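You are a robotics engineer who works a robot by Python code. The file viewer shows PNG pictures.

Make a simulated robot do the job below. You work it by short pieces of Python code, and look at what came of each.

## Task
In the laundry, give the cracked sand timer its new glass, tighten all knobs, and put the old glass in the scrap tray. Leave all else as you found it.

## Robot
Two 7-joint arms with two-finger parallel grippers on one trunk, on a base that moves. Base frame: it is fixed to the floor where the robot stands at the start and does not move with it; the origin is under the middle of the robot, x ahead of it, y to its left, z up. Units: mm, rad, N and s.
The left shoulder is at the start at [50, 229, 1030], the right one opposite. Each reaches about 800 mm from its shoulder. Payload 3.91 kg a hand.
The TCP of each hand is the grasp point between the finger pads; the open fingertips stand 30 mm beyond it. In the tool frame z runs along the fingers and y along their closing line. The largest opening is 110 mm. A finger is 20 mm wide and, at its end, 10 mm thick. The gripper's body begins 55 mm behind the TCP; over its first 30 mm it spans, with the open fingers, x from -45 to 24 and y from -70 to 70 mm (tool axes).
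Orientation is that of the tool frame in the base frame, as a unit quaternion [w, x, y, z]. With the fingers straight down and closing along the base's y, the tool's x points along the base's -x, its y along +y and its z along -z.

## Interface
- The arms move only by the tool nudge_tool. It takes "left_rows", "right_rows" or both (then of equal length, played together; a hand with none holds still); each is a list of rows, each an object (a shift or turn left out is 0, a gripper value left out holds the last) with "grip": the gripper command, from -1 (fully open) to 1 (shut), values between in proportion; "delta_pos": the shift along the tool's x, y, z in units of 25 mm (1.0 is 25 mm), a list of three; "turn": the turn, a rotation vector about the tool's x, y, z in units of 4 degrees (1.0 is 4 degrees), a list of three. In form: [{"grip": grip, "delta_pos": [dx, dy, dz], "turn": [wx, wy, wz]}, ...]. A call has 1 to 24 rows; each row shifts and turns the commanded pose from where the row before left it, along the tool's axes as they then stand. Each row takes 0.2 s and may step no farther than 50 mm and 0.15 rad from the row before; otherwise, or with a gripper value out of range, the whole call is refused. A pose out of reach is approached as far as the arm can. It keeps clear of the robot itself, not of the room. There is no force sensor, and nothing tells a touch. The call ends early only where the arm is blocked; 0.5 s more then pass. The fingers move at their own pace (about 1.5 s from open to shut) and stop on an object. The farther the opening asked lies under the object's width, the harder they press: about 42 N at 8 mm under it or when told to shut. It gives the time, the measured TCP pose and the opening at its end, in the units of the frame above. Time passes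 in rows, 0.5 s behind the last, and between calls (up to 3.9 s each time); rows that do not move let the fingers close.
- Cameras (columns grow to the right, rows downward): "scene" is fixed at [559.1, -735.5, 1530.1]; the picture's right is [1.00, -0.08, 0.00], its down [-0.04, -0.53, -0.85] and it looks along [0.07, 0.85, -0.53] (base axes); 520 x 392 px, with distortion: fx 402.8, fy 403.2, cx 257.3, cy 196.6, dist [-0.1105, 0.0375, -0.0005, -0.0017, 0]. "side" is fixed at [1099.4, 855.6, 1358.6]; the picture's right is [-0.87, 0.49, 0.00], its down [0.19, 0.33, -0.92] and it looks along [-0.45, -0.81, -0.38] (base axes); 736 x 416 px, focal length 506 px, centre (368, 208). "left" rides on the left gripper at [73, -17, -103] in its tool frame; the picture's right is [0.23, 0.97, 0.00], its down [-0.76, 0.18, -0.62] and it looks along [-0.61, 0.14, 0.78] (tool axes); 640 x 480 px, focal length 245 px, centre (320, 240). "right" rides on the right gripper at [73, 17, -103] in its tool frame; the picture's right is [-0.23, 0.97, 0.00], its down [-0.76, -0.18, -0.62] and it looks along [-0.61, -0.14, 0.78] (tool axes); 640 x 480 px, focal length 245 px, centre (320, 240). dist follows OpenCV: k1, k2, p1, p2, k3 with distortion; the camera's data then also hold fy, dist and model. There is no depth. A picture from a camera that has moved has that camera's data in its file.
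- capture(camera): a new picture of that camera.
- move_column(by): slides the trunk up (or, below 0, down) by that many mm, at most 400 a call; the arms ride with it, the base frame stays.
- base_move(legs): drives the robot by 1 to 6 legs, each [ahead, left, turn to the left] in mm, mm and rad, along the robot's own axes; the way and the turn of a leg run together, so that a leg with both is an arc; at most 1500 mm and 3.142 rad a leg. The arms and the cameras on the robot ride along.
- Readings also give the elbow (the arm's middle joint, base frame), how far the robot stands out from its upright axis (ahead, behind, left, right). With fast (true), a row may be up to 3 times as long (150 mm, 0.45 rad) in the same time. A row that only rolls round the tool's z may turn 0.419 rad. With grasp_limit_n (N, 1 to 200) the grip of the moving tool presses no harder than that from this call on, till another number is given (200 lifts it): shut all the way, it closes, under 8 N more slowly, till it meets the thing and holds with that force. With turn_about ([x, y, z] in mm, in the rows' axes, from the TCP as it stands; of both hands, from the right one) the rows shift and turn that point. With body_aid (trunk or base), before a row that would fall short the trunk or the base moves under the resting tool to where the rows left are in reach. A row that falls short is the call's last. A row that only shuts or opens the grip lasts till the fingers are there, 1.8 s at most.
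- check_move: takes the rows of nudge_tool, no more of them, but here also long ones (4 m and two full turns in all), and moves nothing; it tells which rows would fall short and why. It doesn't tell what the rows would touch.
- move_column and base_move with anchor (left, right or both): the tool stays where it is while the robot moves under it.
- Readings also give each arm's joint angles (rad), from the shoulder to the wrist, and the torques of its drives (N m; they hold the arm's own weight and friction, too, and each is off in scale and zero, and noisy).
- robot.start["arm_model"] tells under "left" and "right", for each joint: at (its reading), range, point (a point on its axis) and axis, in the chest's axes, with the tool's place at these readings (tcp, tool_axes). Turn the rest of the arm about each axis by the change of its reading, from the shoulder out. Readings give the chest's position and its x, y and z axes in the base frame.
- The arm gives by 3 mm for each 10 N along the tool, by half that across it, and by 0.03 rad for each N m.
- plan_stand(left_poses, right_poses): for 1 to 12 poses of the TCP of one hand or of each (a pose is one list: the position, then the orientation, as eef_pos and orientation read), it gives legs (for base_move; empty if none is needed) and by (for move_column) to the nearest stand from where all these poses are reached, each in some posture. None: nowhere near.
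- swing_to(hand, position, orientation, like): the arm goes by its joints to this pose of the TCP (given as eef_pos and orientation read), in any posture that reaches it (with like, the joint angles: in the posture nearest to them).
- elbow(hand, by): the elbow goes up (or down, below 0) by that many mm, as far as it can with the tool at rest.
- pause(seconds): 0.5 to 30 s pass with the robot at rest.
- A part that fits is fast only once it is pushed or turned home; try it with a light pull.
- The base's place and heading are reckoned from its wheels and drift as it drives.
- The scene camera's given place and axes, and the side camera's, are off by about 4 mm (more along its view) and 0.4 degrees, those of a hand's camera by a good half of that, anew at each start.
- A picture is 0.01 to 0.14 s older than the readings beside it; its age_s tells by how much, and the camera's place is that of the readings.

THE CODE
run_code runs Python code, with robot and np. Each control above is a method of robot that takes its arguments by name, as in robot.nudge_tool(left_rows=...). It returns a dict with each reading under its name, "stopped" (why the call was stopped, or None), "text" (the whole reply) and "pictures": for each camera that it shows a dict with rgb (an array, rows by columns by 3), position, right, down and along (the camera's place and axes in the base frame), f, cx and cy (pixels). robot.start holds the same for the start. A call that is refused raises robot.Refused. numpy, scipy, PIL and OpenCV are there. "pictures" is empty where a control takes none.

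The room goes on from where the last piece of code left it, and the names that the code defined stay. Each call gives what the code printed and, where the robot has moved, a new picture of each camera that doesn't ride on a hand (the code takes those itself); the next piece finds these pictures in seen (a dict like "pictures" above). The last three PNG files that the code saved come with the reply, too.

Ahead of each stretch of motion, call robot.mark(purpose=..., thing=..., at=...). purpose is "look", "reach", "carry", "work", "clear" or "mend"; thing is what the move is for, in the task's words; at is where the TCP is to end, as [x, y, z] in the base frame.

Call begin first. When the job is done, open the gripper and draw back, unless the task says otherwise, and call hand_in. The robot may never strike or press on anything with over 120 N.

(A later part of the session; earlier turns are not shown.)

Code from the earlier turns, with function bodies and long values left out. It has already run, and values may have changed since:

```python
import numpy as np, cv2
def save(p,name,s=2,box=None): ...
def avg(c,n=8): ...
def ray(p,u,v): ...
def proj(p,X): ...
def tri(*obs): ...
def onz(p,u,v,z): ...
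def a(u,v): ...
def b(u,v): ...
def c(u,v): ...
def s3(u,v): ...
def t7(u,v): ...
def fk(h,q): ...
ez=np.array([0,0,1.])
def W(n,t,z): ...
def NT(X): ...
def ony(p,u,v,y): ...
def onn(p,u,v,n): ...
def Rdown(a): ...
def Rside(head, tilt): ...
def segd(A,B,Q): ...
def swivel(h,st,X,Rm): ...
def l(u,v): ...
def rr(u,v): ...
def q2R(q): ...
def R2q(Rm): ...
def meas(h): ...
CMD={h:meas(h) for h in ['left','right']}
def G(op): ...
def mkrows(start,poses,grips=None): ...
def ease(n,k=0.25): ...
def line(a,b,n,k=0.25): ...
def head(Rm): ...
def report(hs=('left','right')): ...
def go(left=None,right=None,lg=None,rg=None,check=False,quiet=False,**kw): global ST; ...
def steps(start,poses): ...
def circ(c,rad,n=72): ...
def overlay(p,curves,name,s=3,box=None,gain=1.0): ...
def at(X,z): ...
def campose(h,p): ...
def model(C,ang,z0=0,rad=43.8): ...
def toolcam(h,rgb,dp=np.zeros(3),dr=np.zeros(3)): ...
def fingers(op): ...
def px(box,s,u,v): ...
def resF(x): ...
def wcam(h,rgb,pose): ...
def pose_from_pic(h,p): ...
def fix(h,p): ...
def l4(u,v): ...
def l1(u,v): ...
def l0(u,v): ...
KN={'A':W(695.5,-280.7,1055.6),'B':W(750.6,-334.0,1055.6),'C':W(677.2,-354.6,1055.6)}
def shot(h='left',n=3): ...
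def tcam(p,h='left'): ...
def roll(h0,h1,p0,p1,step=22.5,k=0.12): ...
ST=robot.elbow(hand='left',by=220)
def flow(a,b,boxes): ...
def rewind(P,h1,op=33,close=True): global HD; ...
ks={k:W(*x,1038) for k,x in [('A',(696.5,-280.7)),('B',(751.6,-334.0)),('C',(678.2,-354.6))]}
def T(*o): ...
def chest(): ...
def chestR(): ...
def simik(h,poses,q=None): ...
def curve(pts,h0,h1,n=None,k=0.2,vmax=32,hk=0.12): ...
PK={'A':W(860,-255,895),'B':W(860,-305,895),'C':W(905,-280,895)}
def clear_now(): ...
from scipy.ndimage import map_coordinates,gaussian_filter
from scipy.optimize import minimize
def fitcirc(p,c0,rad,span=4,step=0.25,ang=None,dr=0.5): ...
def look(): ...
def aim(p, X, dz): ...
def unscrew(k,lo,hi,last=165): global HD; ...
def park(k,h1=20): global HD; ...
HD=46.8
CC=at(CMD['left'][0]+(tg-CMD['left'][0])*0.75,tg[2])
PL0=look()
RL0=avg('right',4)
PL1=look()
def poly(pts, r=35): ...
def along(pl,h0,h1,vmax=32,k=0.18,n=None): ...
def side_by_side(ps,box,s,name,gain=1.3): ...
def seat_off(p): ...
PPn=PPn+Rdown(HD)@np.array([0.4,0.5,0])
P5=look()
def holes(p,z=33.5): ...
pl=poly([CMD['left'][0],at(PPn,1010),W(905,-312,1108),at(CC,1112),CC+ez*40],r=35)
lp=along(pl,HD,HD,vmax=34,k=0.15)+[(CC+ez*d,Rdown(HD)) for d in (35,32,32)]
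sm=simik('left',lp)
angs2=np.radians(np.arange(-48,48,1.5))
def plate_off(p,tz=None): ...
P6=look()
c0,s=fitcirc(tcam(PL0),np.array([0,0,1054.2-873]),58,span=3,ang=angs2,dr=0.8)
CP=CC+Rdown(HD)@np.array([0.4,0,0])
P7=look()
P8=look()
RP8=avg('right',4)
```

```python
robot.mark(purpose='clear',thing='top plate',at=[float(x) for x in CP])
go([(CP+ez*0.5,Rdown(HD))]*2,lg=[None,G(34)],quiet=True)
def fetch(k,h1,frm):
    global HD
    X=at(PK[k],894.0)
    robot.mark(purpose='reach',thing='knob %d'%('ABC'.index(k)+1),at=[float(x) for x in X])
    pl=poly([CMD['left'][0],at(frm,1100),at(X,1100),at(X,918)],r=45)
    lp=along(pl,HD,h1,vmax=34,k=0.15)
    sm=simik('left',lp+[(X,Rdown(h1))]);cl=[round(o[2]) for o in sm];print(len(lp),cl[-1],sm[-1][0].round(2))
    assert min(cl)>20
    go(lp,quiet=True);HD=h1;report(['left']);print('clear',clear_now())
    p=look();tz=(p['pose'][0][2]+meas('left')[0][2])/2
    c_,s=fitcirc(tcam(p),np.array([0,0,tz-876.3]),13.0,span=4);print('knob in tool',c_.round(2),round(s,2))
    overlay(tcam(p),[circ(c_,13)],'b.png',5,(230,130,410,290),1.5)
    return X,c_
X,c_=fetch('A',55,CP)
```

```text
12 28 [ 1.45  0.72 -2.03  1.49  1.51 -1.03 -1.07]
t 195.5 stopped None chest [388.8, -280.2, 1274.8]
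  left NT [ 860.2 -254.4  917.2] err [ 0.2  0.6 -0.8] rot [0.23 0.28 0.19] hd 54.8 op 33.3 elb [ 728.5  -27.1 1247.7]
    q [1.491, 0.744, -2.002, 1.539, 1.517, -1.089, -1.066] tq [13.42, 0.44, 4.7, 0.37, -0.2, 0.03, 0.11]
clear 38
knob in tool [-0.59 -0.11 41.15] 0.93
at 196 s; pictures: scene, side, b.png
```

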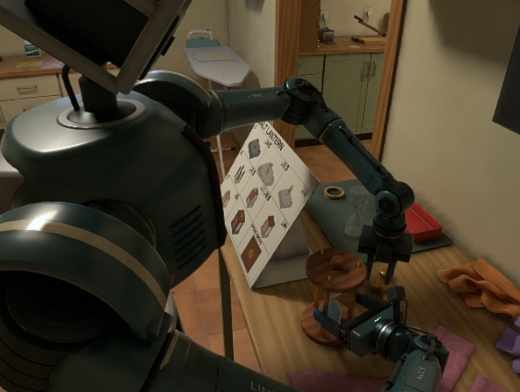

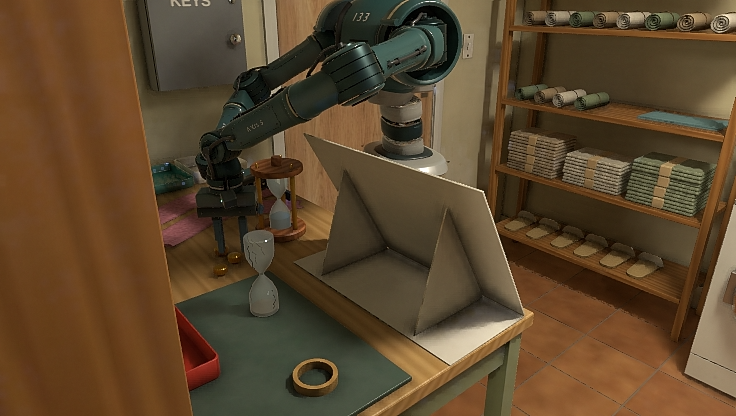

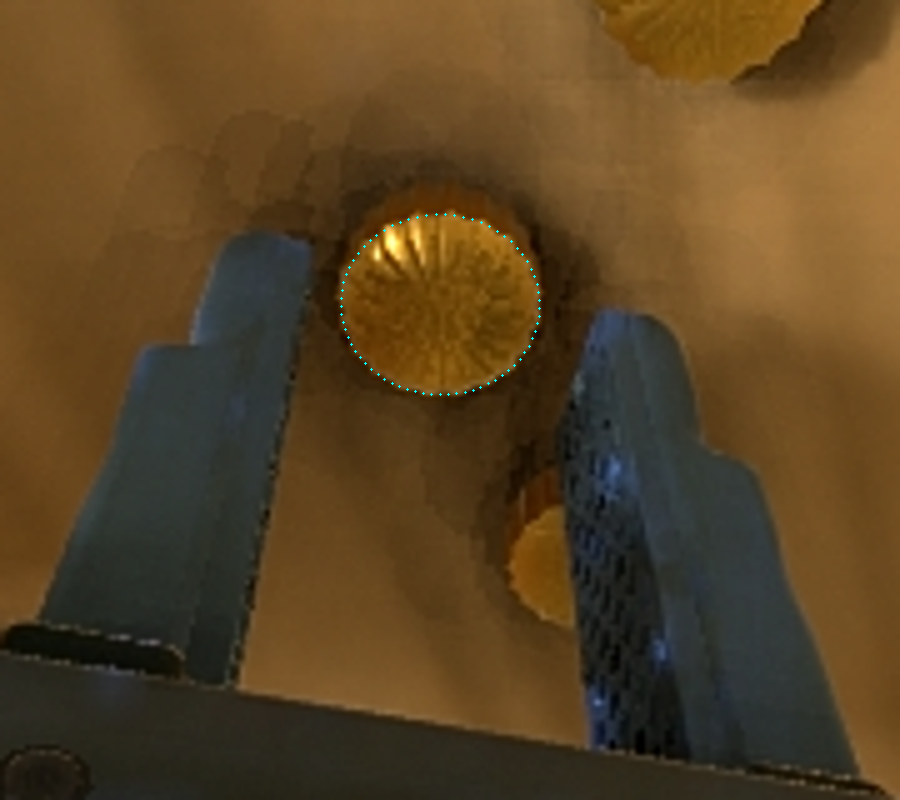

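```python
def pick(k,X,c_):
    X=X+Rdown(HD)@np.array([c_[0]*.7,c_[1]*.7,0])
    go(line(CMD['left'],(X,Rdown(HD)),4)+[(X,Rdown(HD))],lg=[None]*4+[G(12)],quiet=True);report(['left']);print('clear',clear_now())
    p=look()
    for z in (15,16,17):
        c2,s=fitcirc(tcam(p),np.array([0,0,float(z)]),13.0,span=3);print('  knob in tool',c2.round(2),round(s,3))
    return X
def bring(k,X,h1):
    global HD
    robot.mark(purpose='carry',thing='knob %d'%('ABC'.index(k)+1),at=[float(x) for x in KN[k]])
    pl=poly([CMD['left'][0],at(X,1110),at(KN[k],1112),at(KN[k],1098)],r=45)
    lp=along(pl,HD,h1,vmax=34,k=0.15);lp+=[lp[-1]]
    # keep the heading until the hand is above the tall things
    n=len(lp);w=np.r_[np.zeros(3),ease(n-4,.12),1]
    if np.diff(w).max()*abs(h1-HD)>8.4:
        n2=int(np.ceil(abs(h1-HD)/8.4*1.15))+3;lp=along(pl,HD,h1,k=0.15,n=n2);lp+=[lp[-1]];n=len(lp);w=np.r_[np.zeros(3),ease(n-4,.12),1]
    lp=[(x[0],Rdown(HD+(h1-HD)*s)) for x,s in zip(lp,w)]
    print(len(lp),steps(CMD['left'],lp),[(NT(x[0]).round().astype(int).tolist(),round(head(x[1]))) for x in lp[:9]])
    go(lp,quiet=True);HD=h1;report(['left'])
X=pick('A',X,c_)
KN['A']=W(696.0,-280.6,1055.6)
bring('A',X,140)
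p=look();HA=p
overlay(p,[circ(at(x,1031),2.3) for x in ks.values()]+[circ(W(708.8,-323,1018),58),circ(W(708.8,-323,1042),9.3)],'b.png',4,(170,20,500,300),1.6)
print(NT(p['pose'][0]))
```

```text
t 197.4 stopped None chest [387.4, -280.1, 1276.6]
  left NT [ 859.1 -255.6  892.5] err [-0.6 -0.3 -1.5] rot [ 0.26  0.44 -0.29] hd 55.3 op 24.4 elb [ 728.8  -34.8 1235.3]
    q [1.449, 0.716, -2.023, 1.494, 1.506, -1.04, -1.063] tq [13.2, -0.22, 4.53, 0.13, -0.08, -0.03, 0.03]
clear 28
  knob in tool [ 1.22 -0.05 15.  ] 0.884
  knob in tool [ 0.56  0.04 16.  ] 0.901
  knob in tool [-0.05  0.15 17.  ] 0.907
16 (np.float64(27.93637014428054), np.float64(0.13493450002785898)) [([860, -255, 904], 55), ([860, -255, 927], 55), ([860, -255, 955], 55), ([860, -255, 983], 59), ([860, -255, 1011], 67), ([860, -255, 1039], 74), ([860, -255, 1067], 82), ([853, -256, 1094], 90), ([830, -260, 1109], 98)]
t 200.8 stopped None chest [387.6, -280.0, 1277.0]
  left NT [ 695.9 -280.8 1096.3] err [-0.1 -0.2 -1.7] rot [-0.22  0.06 -0.2 ] hd 140.2 op 24.4 elb [ 697.4   12.5 1341.1]
    q [1.923, 0.888, -1.918, 2.29, 1.693, -1.377, 0.953] tq [9.49, -2.07, 4.26, -1.04, 0.02, -0.1, 0.05]
[ 696.2 -279.7 1097.4]
at 201 s; pictures: scene, side, b.png
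```

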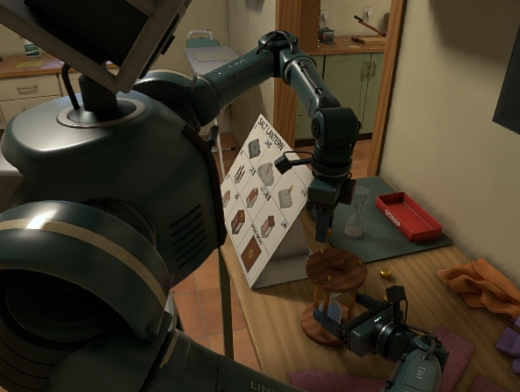

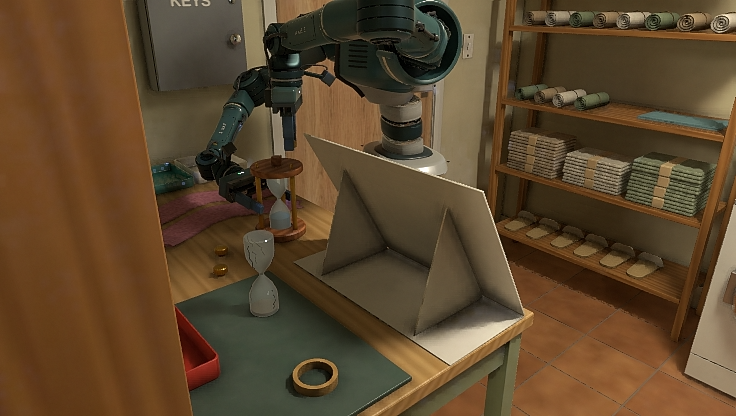

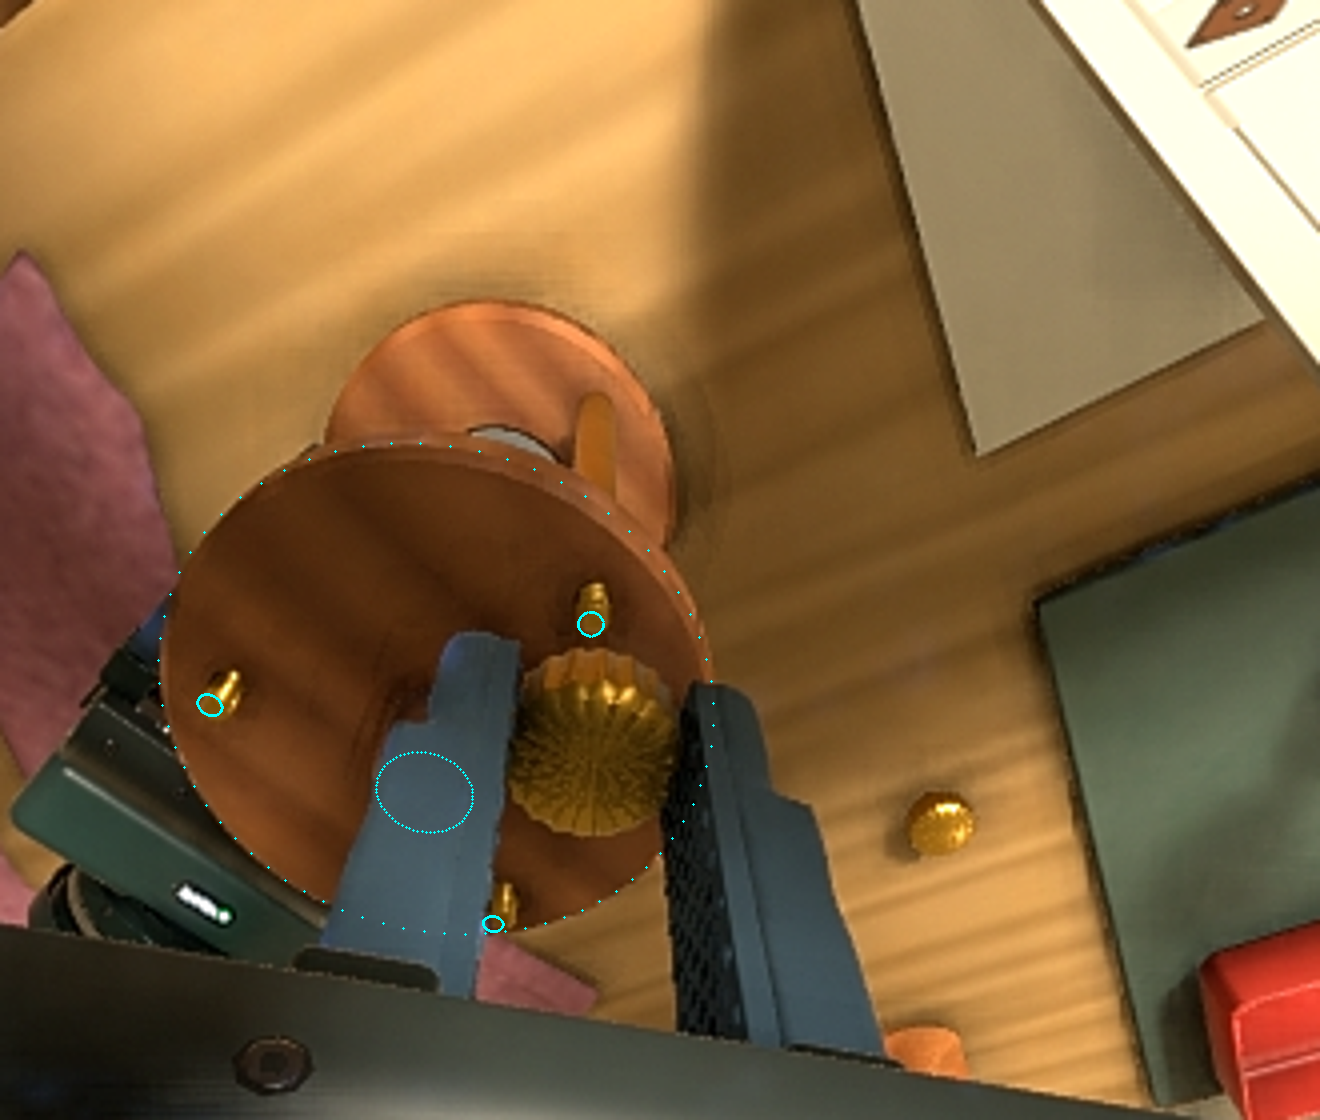

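```python
def tzof(p):return (p['pose'][0][2]+meas('left')[0][2])/2
def studs_tool(p,tz,guess_shift=np.zeros(3)):
    Rm=Rdown(HD);out={}
    for k,x in ks.items():
        c0=Rm.T@(at(x,1031)-at(p['pose'][0],tz));out[k]=c0
    return out
def rim(p,tz):
    c0=Rdown(HD).T@(W(708.8,-323,1018)-at(p['pose'][0],tz))
    return fitcirc(tcam(p),c0,58,span=3,dr=0.6,ang=np.linspace(0,2*np.pi,200,endpoint=False))
tz=tzof(HA);print(tz)
sA=studs_tool(HA,tz)
fs={k:fitcirc(tcam(HA),sA[k],2.6,span=2,dr=0.4) for k in 'AC'};print(sA,fs)
rA,s=rim(HA,tz);print('rim',rA.round(2),s)
overlay(tcam(HA),[circ(fs[k][0],2.4,24) for k in fs]+[circ([0,0,tz-1031],.2,6)],'a.png',10,(210,150,340,215),1.6)
```

```text
1096.828143170946
{'A': array([-0.88480938, -0.51911335, 65.82814317]), 'B': array([-77.35443779,  -5.93168488,  65.82814317]), 'C': array([-34.36820043, -68.89281096,  65.82814317])} {'A': (array([-1.16202241e-01, -3.70840086e-02,  6.58281432e+01]), np.float64(0.6307458754450881)), 'C': (array([-32.19304174, -67.43814787,  65.82814317]), np.float64(0.6274500389735379))}
rim [-37.58 -24.97  78.83] 0.6178112070345034
at 201 s; pictures: a.png
```

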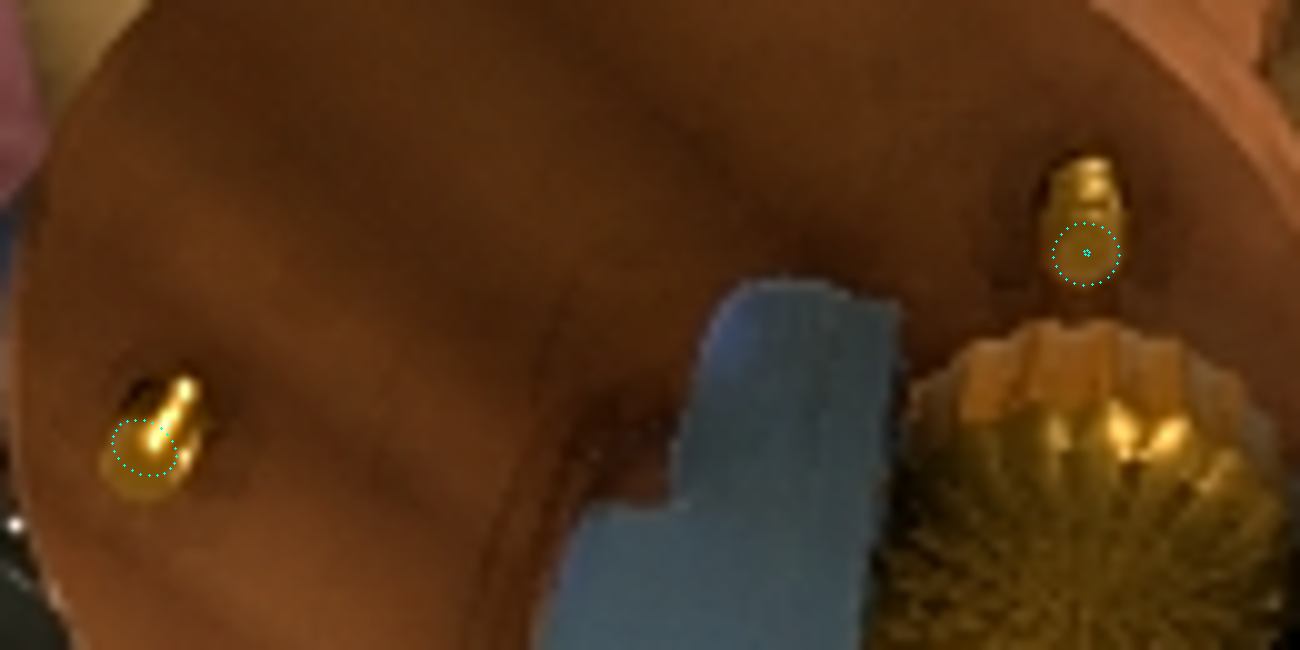

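```python
def lower_on(k,ref_rim,ref_stud,knob=np.array([0.2,0.1])):
    P=KN[k]
    d0=ref_stud[:2]-knob;P=P+Rdown(HD)@np.r_[d0*.7,0]
    go(line(CMD['left'],(at(P,1069.5),Rdown(HD)),5)+[(at(P,1069.5),Rdown(HD))],quiet=True);report(['left'])
    p=look();tz=tzof(p);r_,s=rim(p,tz);d=(r_-ref_rim+ref_stud)[:2]-knob;print('tz',round(tz,1),'stud off',d.round(2),round(s,2))
    overlay(tcam(p),[circ(r_,58)],'b.png',3,(110,20,530,320),1.6)
    return P,d
P,d=lower_on('A',rA,np.array([-0.3,0,0]))
if np.hypot(*d)<1.5:
    P=P+Rdown(HD)@np.r_[d*.7,0];KN['A']=at(P,1055.6)
    robot.mark(purpose='work',thing='knob 1 (screw on)',at=[float(x) for x in KN['A']])
    go([(at(P,z),Rdown(HD)) for z in (1068,1066,1064,1062)],quiet=True);report(['left'])
    if meas('left')[0][2]<1062.3:
        go([(at(P,z),Rdown(HD)) for z in (1060.5,1059,1057.5)],quiet=True);report(['left'])
    p=look();r_,s=rim(p,tzof(p));print(tzof(p),(r_-rA).round(2))
    save(avg('side',4),'c.png',10,(240,125,320,200))
```

```text
t 202.0 stopped None chest [387.5, -280.1, 1276.4]
  left NT [ 696.8 -280.3 1067.9] err [ 0.6  0.6 -1.6] rot [-0.22  0.06 -0.09] hd 140.1 op 24.4 elb [ 703.9    9.8 1333.7]
    q [1.878, 0.871, -1.979, 2.283, 1.613, -1.318, 0.965] tq [10.06, -1.89, 4.49, -0.4, -0.09, 0.05, 0.06]
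tz 1068.2 stud off [-2.29 -1.67] 0.53
at 202 s; pictures: scene, side, b.png
```

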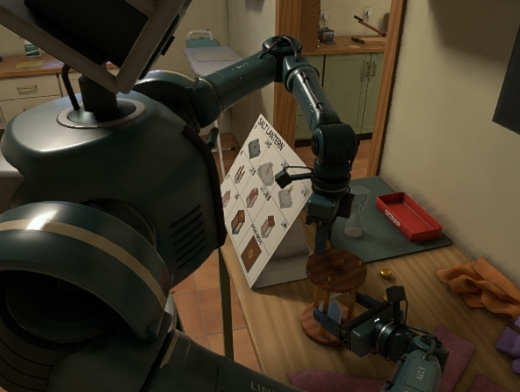

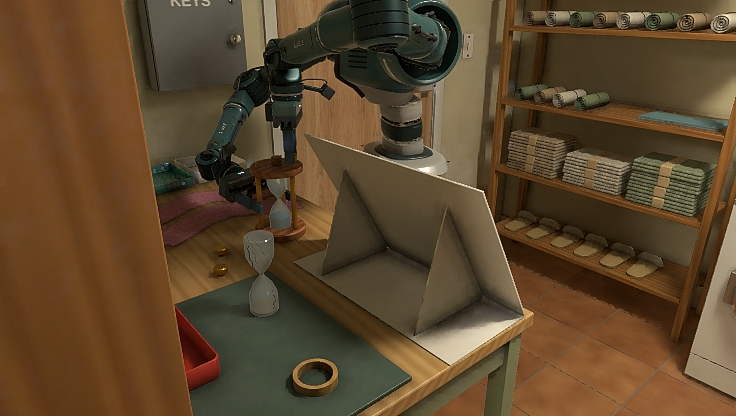

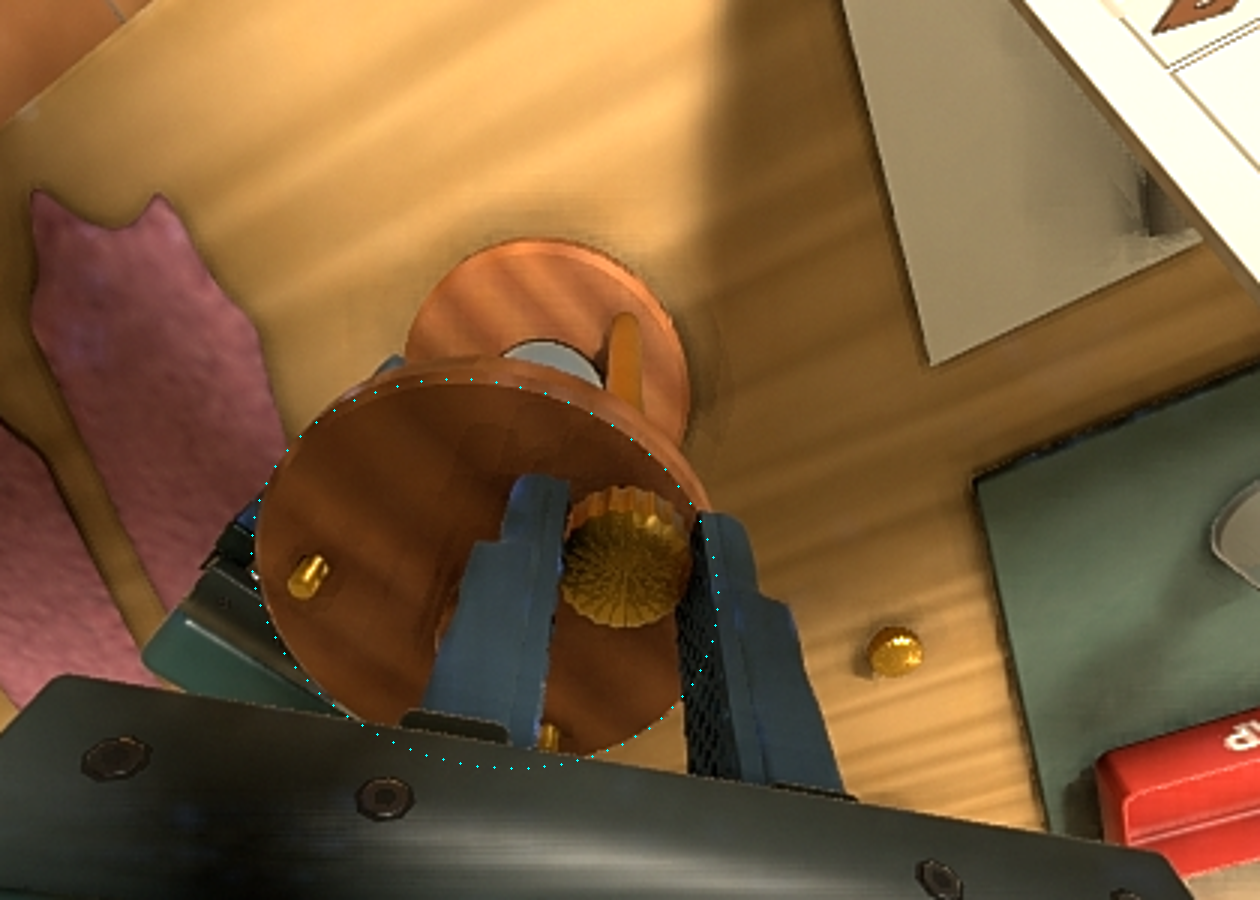

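```python
def edge_img(p):return gaussian_filter(np.log(p['rgb'].astype(float)+8),(0.6,0.6,0))
def csc(p,im,c,rad,dr=0.45,n=200):
    a=np.linspace(0,2*np.pi,n,endpoint=False);U=np.stack([np.cos(a),np.sin(a),0*a],1)
    i=proj(p,c+U*(rad-dr))-.5;o=proj(p,c+U*(rad+dr))-.5
    d=np.stack([map_coordinates(im[...,k],[i[:,1],i[:,0]],order=1)-map_coordinates(im[...,k],[o[:,1],o[:,0]],order=1) for k in range(3)],1)
    return np.sqrt(np.linalg.norm(d,axis=1)).mean()
im=edge_img(P5);tc=tcam(P5);c0=np.array([-0.47,0.13,33.3])
res=[(round(csc(tc,im,c0+[0,0,dz],rad),3),rad,dz) for rad in np.arange(54,59.1,.5) for dz in np.arange(0,3.1,.5)]
print(sorted([x for x in res if x[1]<57])[-4:],sorted([x for x in res if x[1]>=57.5])[-4:])
def rim(p,tz):
    tc=tcam(p);im=edge_img(p);c0=Rdown(HD).T@(W(708.8,-323,1020.6)-at(p['pose'][0],tz))
    f=lambda v:csc(tc,im,c0+[v[0],v[1],0],56)+csc(tc,im,c0+[v[0],v[1],2],58)
    g=np.arange(-3,3.01,.5);b=max((f((x,y)),x,y) for x in g for y in g)
    r=minimize(lambda v:-f(v),b[1:],method='Nelder-Mead',options=dict(xatol=.02,initial_simplex=np.array(b[1:])+np.array([[0,0],[.3,0],[0,.3]])))
    return c0+[r.x[0],r.x[1],0],-r.fun
rA,s=rim(HA,1096.8);print(rA.round(2),s)
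p=look();tz=tzof(p);r_,s=rim(p,tz);print(r_.round(2),s,(r_-rA).round(2))
print('expected centre from stud pattern',(Rdown(HD).T@(W(708.8,-323.1,0)-at(ks['A'],0))).round(2))
overlay(tcam(p),[circ(r_,56),circ(r_+[0,0,2],58)],'b.png',5,(170,110,380,300),1.6)
```

```text
[(np.float64(0.396), np.float64(56.5), np.float64(1.5)), (np.float64(0.419), np.float64(56.5), np.float64(1.0)), (np.float64(0.433), np.float64(56.5), np.float64(0.5)), (np.float64(0.446), np.float64(56.5), np.float64(0.0))] [(np.float64(0.536), np.float64(58.5), np.float64(3.0)), (np.float64(0.537), np.float64(58.5), np.float64(1.5)), (np.float64(0.563), np.float64(58.5), np.float64(2.0)), (np.float64(0.569), np.float64(58.5), np.float64(2.5))]
[-37.36 -24.73  76.2 ] 1.0498367604449332
[-36.92 -25.11  47.61] 0.9774898970495426 [  0.43  -0.37 -28.59]
expected centre from stud pattern [-36.68 -24.57   0.  ]
at 202 s; pictures: b.png
```

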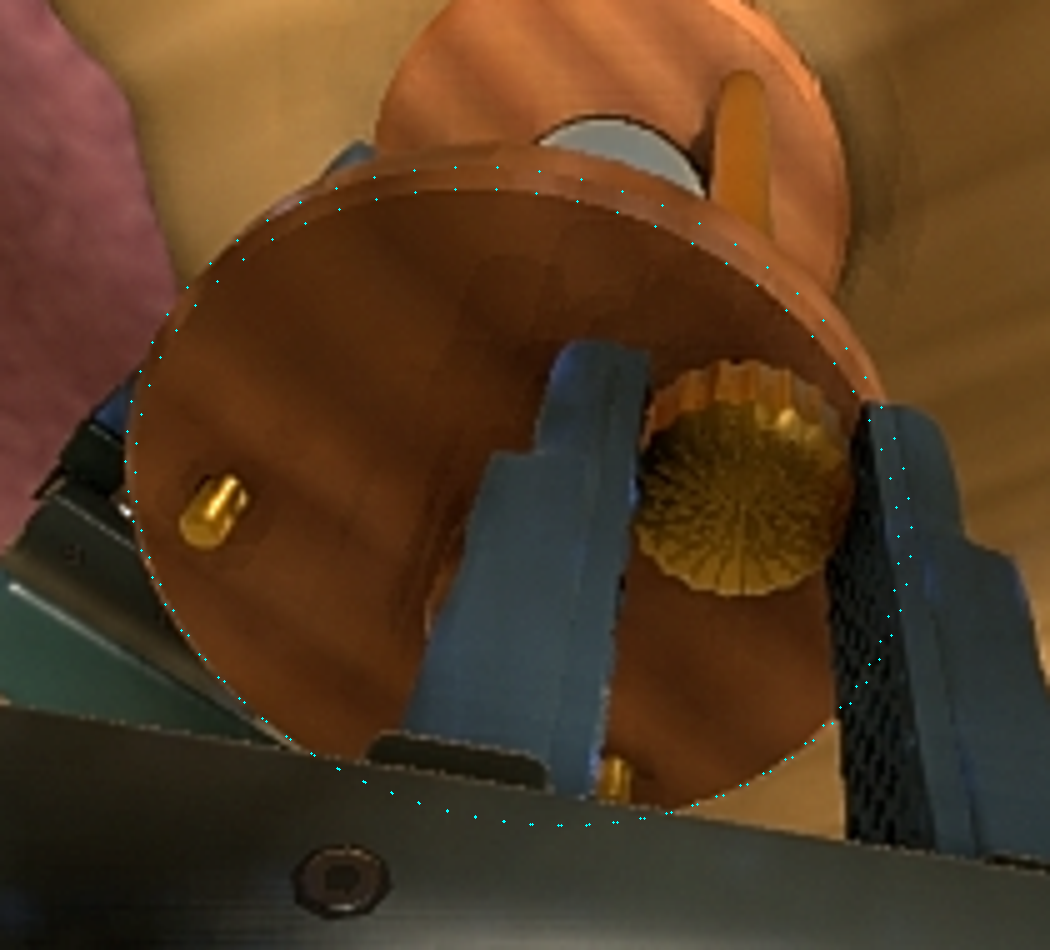

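```python
def rim(p,tz):
    tc=tcam(p);im=edge_img(p);c0=Rdown(HD).T@(W(708.8,-323,1020.6)-at(p['pose'][0],tz))
    f=lambda v:csc(tc,im,c0+[v[0],v[1],0],56.3)+csc(tc,im,c0+[v[0],v[1],2],58.3)
    g=np.arange(-3,3.01,.5);b=max((f((x,y)),x,y) for x in g for y in g)
    r=minimize(lambda v:-f(v),b[1:],method='Nelder-Mead',options=dict(xatol=.02,initial_simplex=np.array(b[1:])+np.array([[0,0],[.3,0],[0,.3]])))
    return c0+[r.x[0],r.x[1],0],-r.fun
P=CMD['left'][0]+Rdown(HD)@np.array([0,-0.3,0]);KN['A']=at(P,1055.6)
robot.mark(purpose='work',thing='knob 1 (screw on)',at=[float(x) for x in KN['A']])
go([(at(P,z),Rdown(HD)) for z in (1068,1066,1064,1062)],quiet=True);report(['left'])
if meas('left')[0][2]<1062.3:
    go([(at(P,z),Rdown(HD)) for z in (1060.5,1059,1057.5)],quiet=True);report(['left'])
p=look();r_,s=rim(p,tzof(p));print(tzof(p),r_.round(2))
c2,s=fitcirc(tcam(p),np.array([0,0,16.5]),13.0,span=3);print('  knob in tool',c2.round(2),round(s,3))
save(avg('side',4),'c.png',10,(240,125,320,200));save(avg('scene',4),'a.png',10,(295,220,375,295))
```

```text
t 203.3 stopped None chest [387.5, -280.0, 1276.4]
  left NT [ 697.  -281.5 1060.8] err [ 1.  -0.4 -1.2] rot [-0.22  0.06 -0.09] hd 140.1 op 24.4 elb [ 705.4    6.8 1330.1]
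    q [1.861, 0.866, -1.988, 2.281, 1.59, -1.306, 0.974] tq [9.62, -1.67, 4.51, 0.01, -0.12, 0.16, 0.02]
t 204.1 stopped None chest [387.0, -280.0, 1276.6]
  left NT [ 697.1 -281.4 1059.8] err [ 1.1 -0.3  2.3] rot [ 0.03  0.11 -0.09] hd 140.1 op 24.4 elb [ 702.2    8.  1326. ]
    q [1.855, 0.869, -1.99, 2.281, 1.583, -1.302, 0.97] tq [7.29, -2.08, 2.78, -0.35, -0.15, 0.35, -0.01]
1058.6996119426112 [-37.35 -24.73  38.1 ]
  knob in tool [ 0.14  0.07 16.5 ] 0.825
at 204 s; pictures: scene, side, c.png, a.png
```

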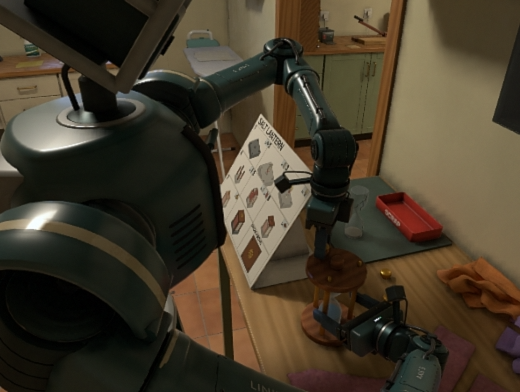

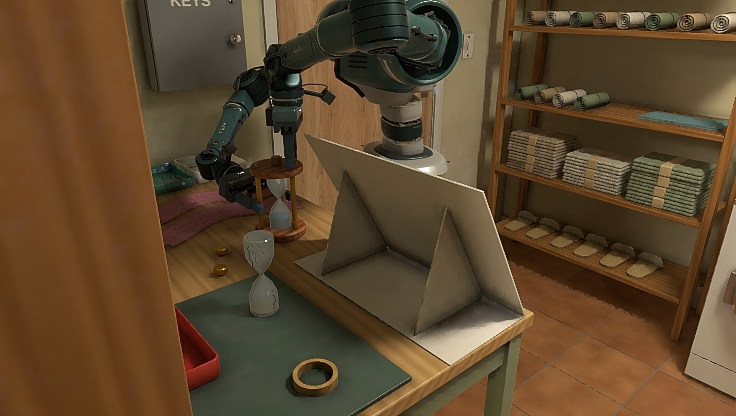

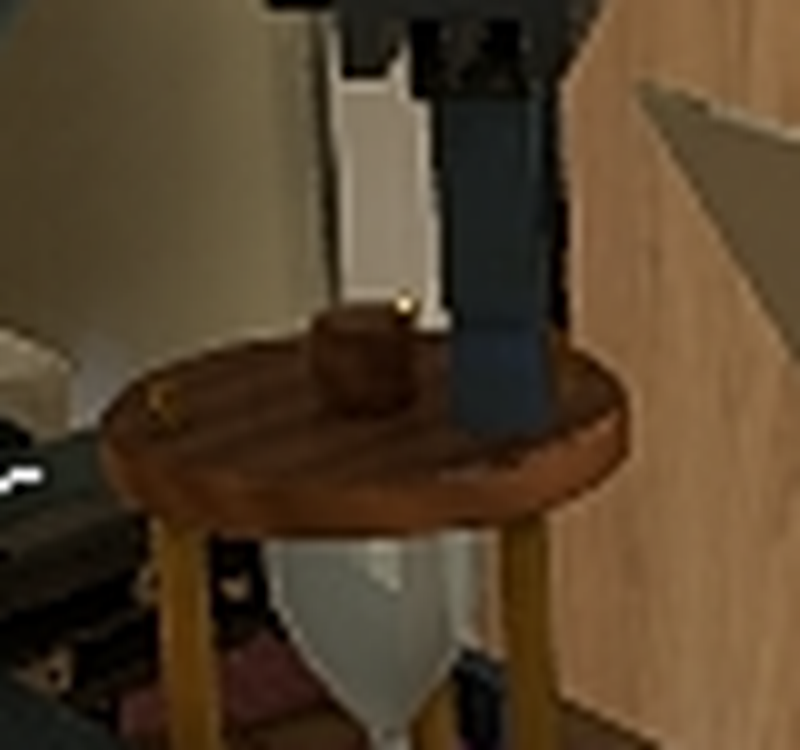

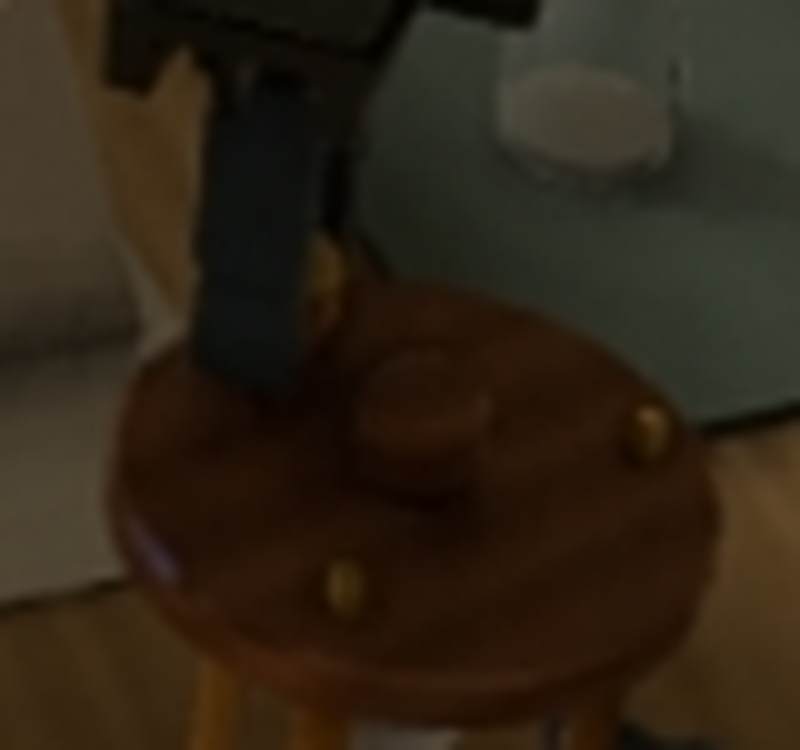

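```python
go(roll(HD,-74,at(P,1057.5),at(P,1057.2)),quiet=True);HD=-74;report(['left'])
p=look();print(tzof(p))
go([(at(P,z),Rdown(HD)) for z in (1059.5,1062)],quiet=True);report(['left'])
p=look();print(tzof(p))
c2,s=fitcirc(tcam(p),np.array([0,0,16.5]),13.0,span=3);print('  knob in tool',c2.round(2),round(s,3))
save(p,'b.png',3,(130,0,560,310))
```

```text
t 206.8 stopped None chest [387.9, -280.5, 1276.8]
  left NT [ 695.8 -280.9 1057.5] err [-0.2  0.2  0.3] rot [ 0.2  -0.12 -0.03] hd -74.0 op 24.4 elb [ 705.5    8.2 1329.4]
    q [1.848, 0.866, -1.988, 2.281, 1.574, -1.306, -2.759] tq [8.04, -2.2, 3.87, 0.08, -0.04, 0.71, -0.02]
1057.431632302469
t 207.5 stopped None chest [387.8, -280.7, 1278.3]
  left NT [ 695.9 -280.8 1059.3] err [-0.1  0.3 -2.7] rot [ 0.14 -0.22 -0.03] hd -74.0 op 24.4 elb [ 706.9    8.6 1327.5]
    q [1.85, 0.867, -1.986, 2.283, 1.578, -1.309, -2.759] tq [11.98, -1.79, 5.78, -0.2, 0.1, -0.23, 0.04]
1058.660902171143
  knob in tool [ 0.36 -0.04 16.5 ] 0.754
at 208 s; pictures: scene, side, b.png
```

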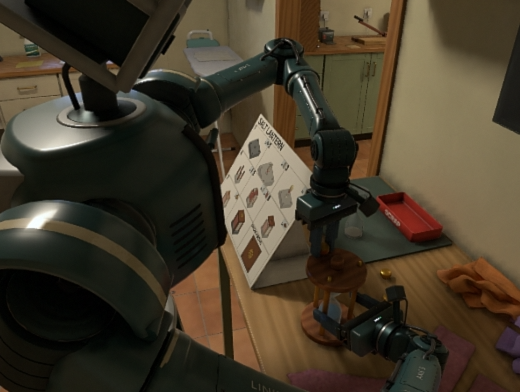

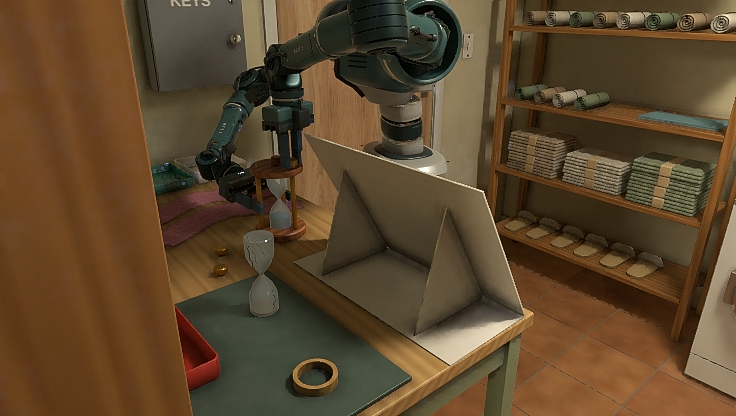

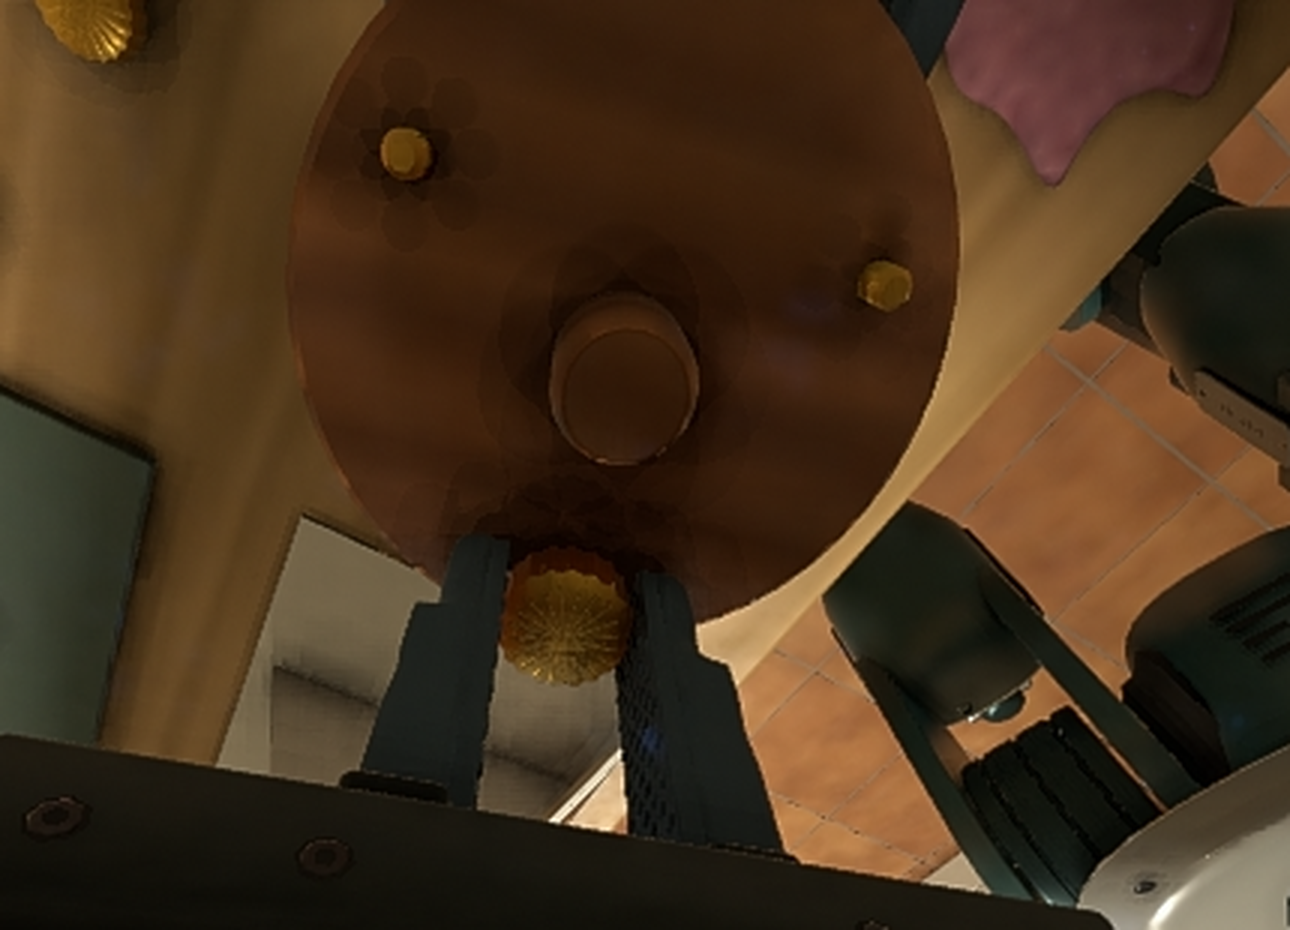

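```python
def screw_mid(P,z,lo,hi):
    global HD
    for i in range(2):
        rewind(at(P,z),hi)
        if ST['stopped']:return z
        go(roll(HD,lo,at(P,z),at(P,z-1.25)),quiet=True);HD=lo;z-=1.25;report(['left'])
        if ST['stopped']:return z
    rewind(at(P,z),hi)
    return z
z=screw_mid(P,1058.6,-74,246);print(z)
p=look();print(tzof(p))
def ribs(p,zc=16.5):
    tc=tcam(p);c,s=fitcirc(tc,np.array([0,0,zc]),13.0,span=2.5)
    g=gaussian_filter(np.log(p['rgb'].astype(float).sum(2)+10),0.4);a=np.linspace(0,2*np.pi,360,endpoint=False);acc=0
    for rad in np.arange(8,12.6,.5):
        uv=proj(tc,c+np.stack([rad*np.cos(a),rad*np.sin(a),-(13-rad)*0.15+0*a],1))-.5
        v=map_coordinates(g,[uv[:,1],uv[:,0]],order=1);acc+=np.mean(v*np.exp(-20j*a))
    return c.round(2),round(np.degrees(np.angle(acc))/20,1),round(abs(acc),3)
print(ribs(p))
Rt0=avg('right',3)
overlay(tcam(p),[circ([0,0,16],13)],'b.png',8,(250,180,400,310),1.8)
```

```text
t 212.2 stopped None chest [387.4, -280.8, 1278.4]
  left NT [ 696.5 -281.8 1058. ] err [ 0.5 -0.6 -0.6] rot [ 0.16 -0.02 -0.3 ] hd -113.7 op 24.4 elb [ 706.5    8.7 1328.8]
    q [1.855, 0.864, -1.998, 2.283, 1.571, -1.295, 2.831] tq [9.79, -1.41, 4.23, -0.06, -0.11, -0.05, -0.01]
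t 215.8 stopped None chest [387.5, -281.0, 1275.7]
  left NT [ 696.6 -282.4 1056.3] err [ 0.6 -1.3 -1. ] rot [0.16 0.04 0.13] hd -74.1 op 24.3 elb [ 706.4    6.6 1327.5]
    q [1.848, 0.866, -1.991, 2.281, 1.573, -1.299, -2.761] tq [8.78, -2.2, 3.8, 0.12, -0.21, 0.1, 0.0]
t 220.3 stopped None chest [389.1, -280.2, 1276.8]
  left NT [ 696.1 -281.7 1055.3] err [ 0.1 -0.6 -2. ] rot [-0.09 -0.07 -0.14] hd -113.9 op 24.9 elb [ 705.6    6.4 1327. ]
    q [1.841, 0.864, -1.99, 2.278, 1.571, -1.302, 2.826] tq [10.14, -1.56, 4.41, -0.22, -0.18, 0.05, 0.0]
t 224.0 stopped None chest [389.0, -280.3, 1277.0]
  left NT [ 694.8 -281.7 1054.8] err [-1.2 -0.6 -1.3] rot [-0.1   0.06 -0.03] hd -74.0 op 24.9 elb [ 706.9    7.5 1330. ]
    q [1.855, 0.862, -2.011, 2.278, 1.571, -1.285, -2.765] tq [9.74, -1.46, 3.9, 0.07, -0.32, 0.26, 0.06]
t 228.5 stopped None chest [388.0, -280.8, 1276.7]
  left NT [ 694.7 -281.4 1054.6] err [-1.4 -0.3 -1.5] rot [-0.25 -0.05 -0.14] hd -113.9 op 25.3 elb [ 705.9    8.  1326.3]
    q [1.855, 0.862, -2.004, 2.279, 1.576, -1.292, 2.826] tq [9.87, -1.68, 4.38, 0.12, -0.04, 0.04, -0.04]
1056.1
1054.4443935603335
(array([-0.88,  0.49, 16.5 ]), np.float64(2.6), np.float64(0.103))
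at 229 s; pictures: scene, side, b.png
```

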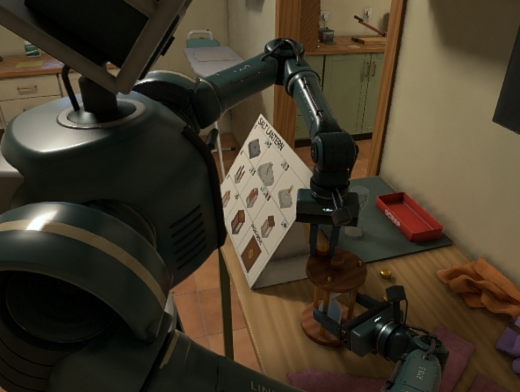

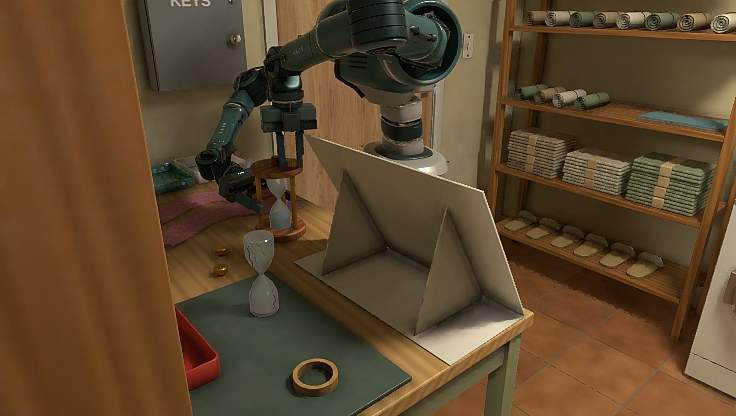

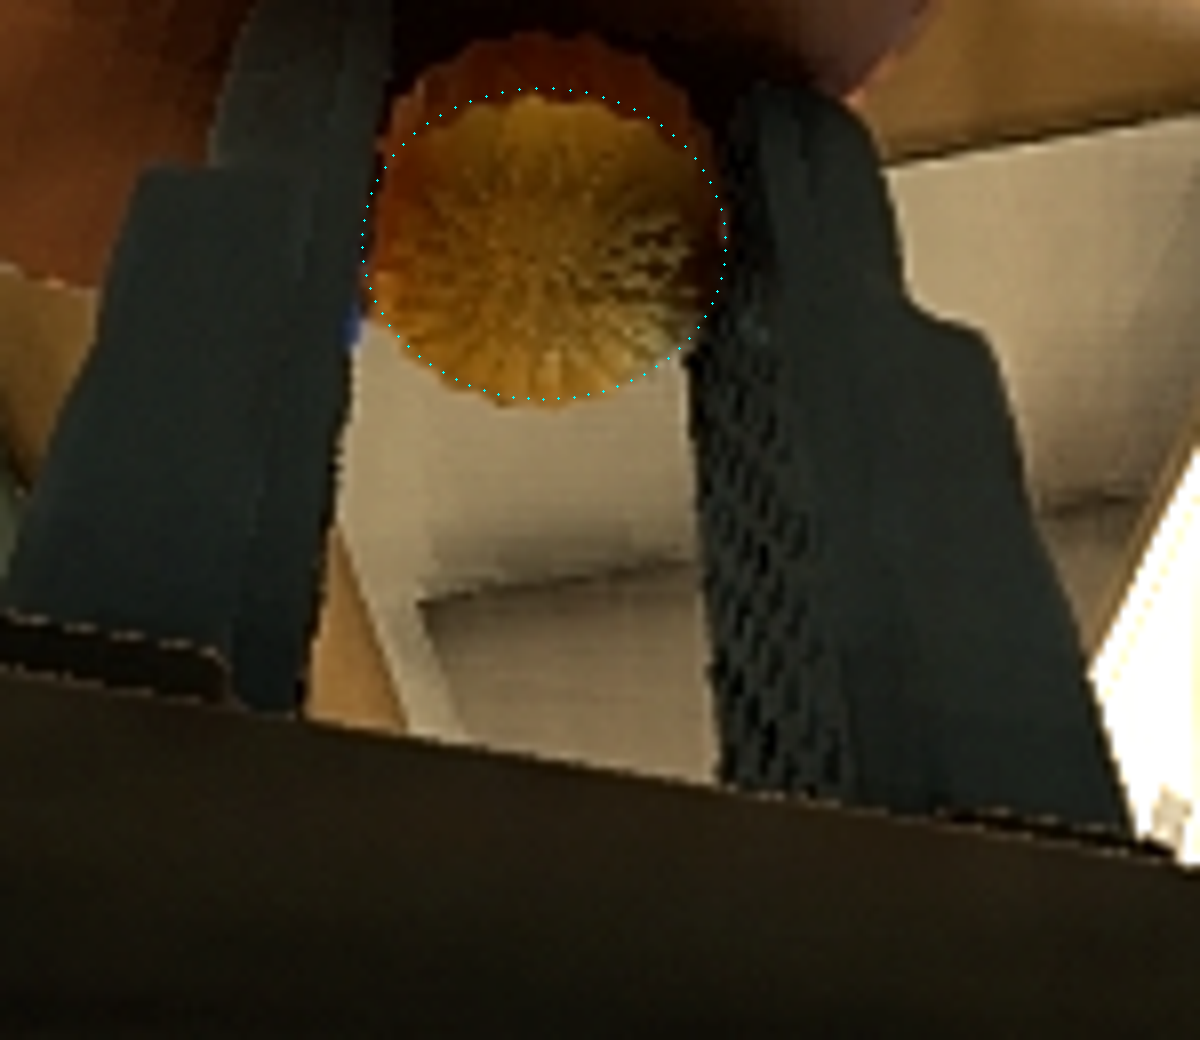

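```python
def step_to(h1,P,z):
    global HD
    if abs(h1-HD)>23: ps=roll(HD,h1,CMD['left'][0],at(P,z))
    else: ps=[(at(P,z),Rdown((HD+h1)/2)),(at(P,z),Rdown(h1))]
    go(ps,quiet=True);HD=h1
    p=look();rb=ribs(p);lag=(head(meas('left')[1])-HD+180)%360-180
    tq=ST['left_joint torques'];print('hd',HD,'lag %.2f'%lag,'tq7',tq[6],'tq1',tq[0],'z',meas('left')[0][2],'ribs',rb,'op',ST['left_opening'],ST['stopped'])
    return tq[6],lag,rb,p
t7,lag,rb,p=step_to(146,P,1055.7)
while t7>-0.25 and HD>-60:
    t7,lag,rb,p=step_to(HD-(40 if HD>70 else 20),P,1055.5)
report()
overlay(tcam(p),[circ([0,0,16],13)],'b.png',4,(180,30,480,310),1.8)
```

```text
hd 146 lag -0.27 tq7 -0.02 tq1 9.82 z 1054.4 ribs (array([-1.35,  0.39, 16.5 ]), np.float64(-3.3), np.float64(0.073)) op 25.3 None
hd 106 lag -0.13 tq7 -0.02 tq1 8.77 z 1054.6 ribs (array([-1.35,  0.25, 16.5 ]), np.float64(-0.9), np.float64(0.084)) op 25.3 None
hd 66 lag -0.11 tq7 0.0 tq1 9.45 z 1054.5 ribs (array([-1.27,  0.37, 16.5 ]), np.float64(0.4), np.float64(0.112)) op 25.3 None
hd 46 lag -0.23 tq7 0.01 tq1 9.46 z 1054.4 ribs (array([-1.18,  0.47, 16.5 ]), np.float64(2.6), np.float64(0.113)) op 25.3 None
hd 26 lag 0.14 tq7 -0.03 tq1 9.44 z 1054.4 ribs (array([-0.93,  0.73, 16.5 ]), np.float64(3.8), np.float64(0.091)) op 25.3 None
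hd 6 lag 0.41 tq7 -0.1 tq1 9.75 z 1054.4 ribs (array([-0.97,  0.5 , 16.5 ]), np.float64(0.0), np.float64(0.032)) op 25.3 None
hd -14 lag -0.06 tq7 -0.09 tq1 9.81 z 1054.3 ribs (array([ 0.34,  0.28, 16.5 ]), np.float64(-6.4), np.float64(0.069)) op 24.3 None
hd -34 lag 1.24 tq7 -0.52 tq1 9.68 z 1053.8 ribs (array([ 0.31,  0.53, 16.5 ]), np.float64(-1.1), np.float64(0.085)) op 24.2 None
t 235.4 stopped None chest [387.6, -280.0, 1278.5]
  left NT [ 697.2 -280.7 1053.8] err [ 1.1  0.5 -1.7] rot [ 0.34 -0.07 -1.24] hd -32.8 op 24.2 elb [ 706.     5.6 1326.2]
    q [1.838, 0.862, -1.997, 2.278, 1.559, -1.299, -2.037] tq [9.68, -2.37, 5.23, 1.15, -0.18, 0.66, -0.52]
  right NT [ 719.8 -358.1  937.5] err [ 0.4 -2.4 -0.6] rot [-0.87  0.3   0.27] hd 105.6 op 86.7 elb [ 556.2 -691.6 1130.2]
    q [1.082, 0.161, -1.785, 1.04, -0.349, 1.07, -1.981] tq [20.56, -2.73, 6.49, 2.49, 0.32, 0.17, -0.18]
at 235 s; pictures: scene, side, b.png
```

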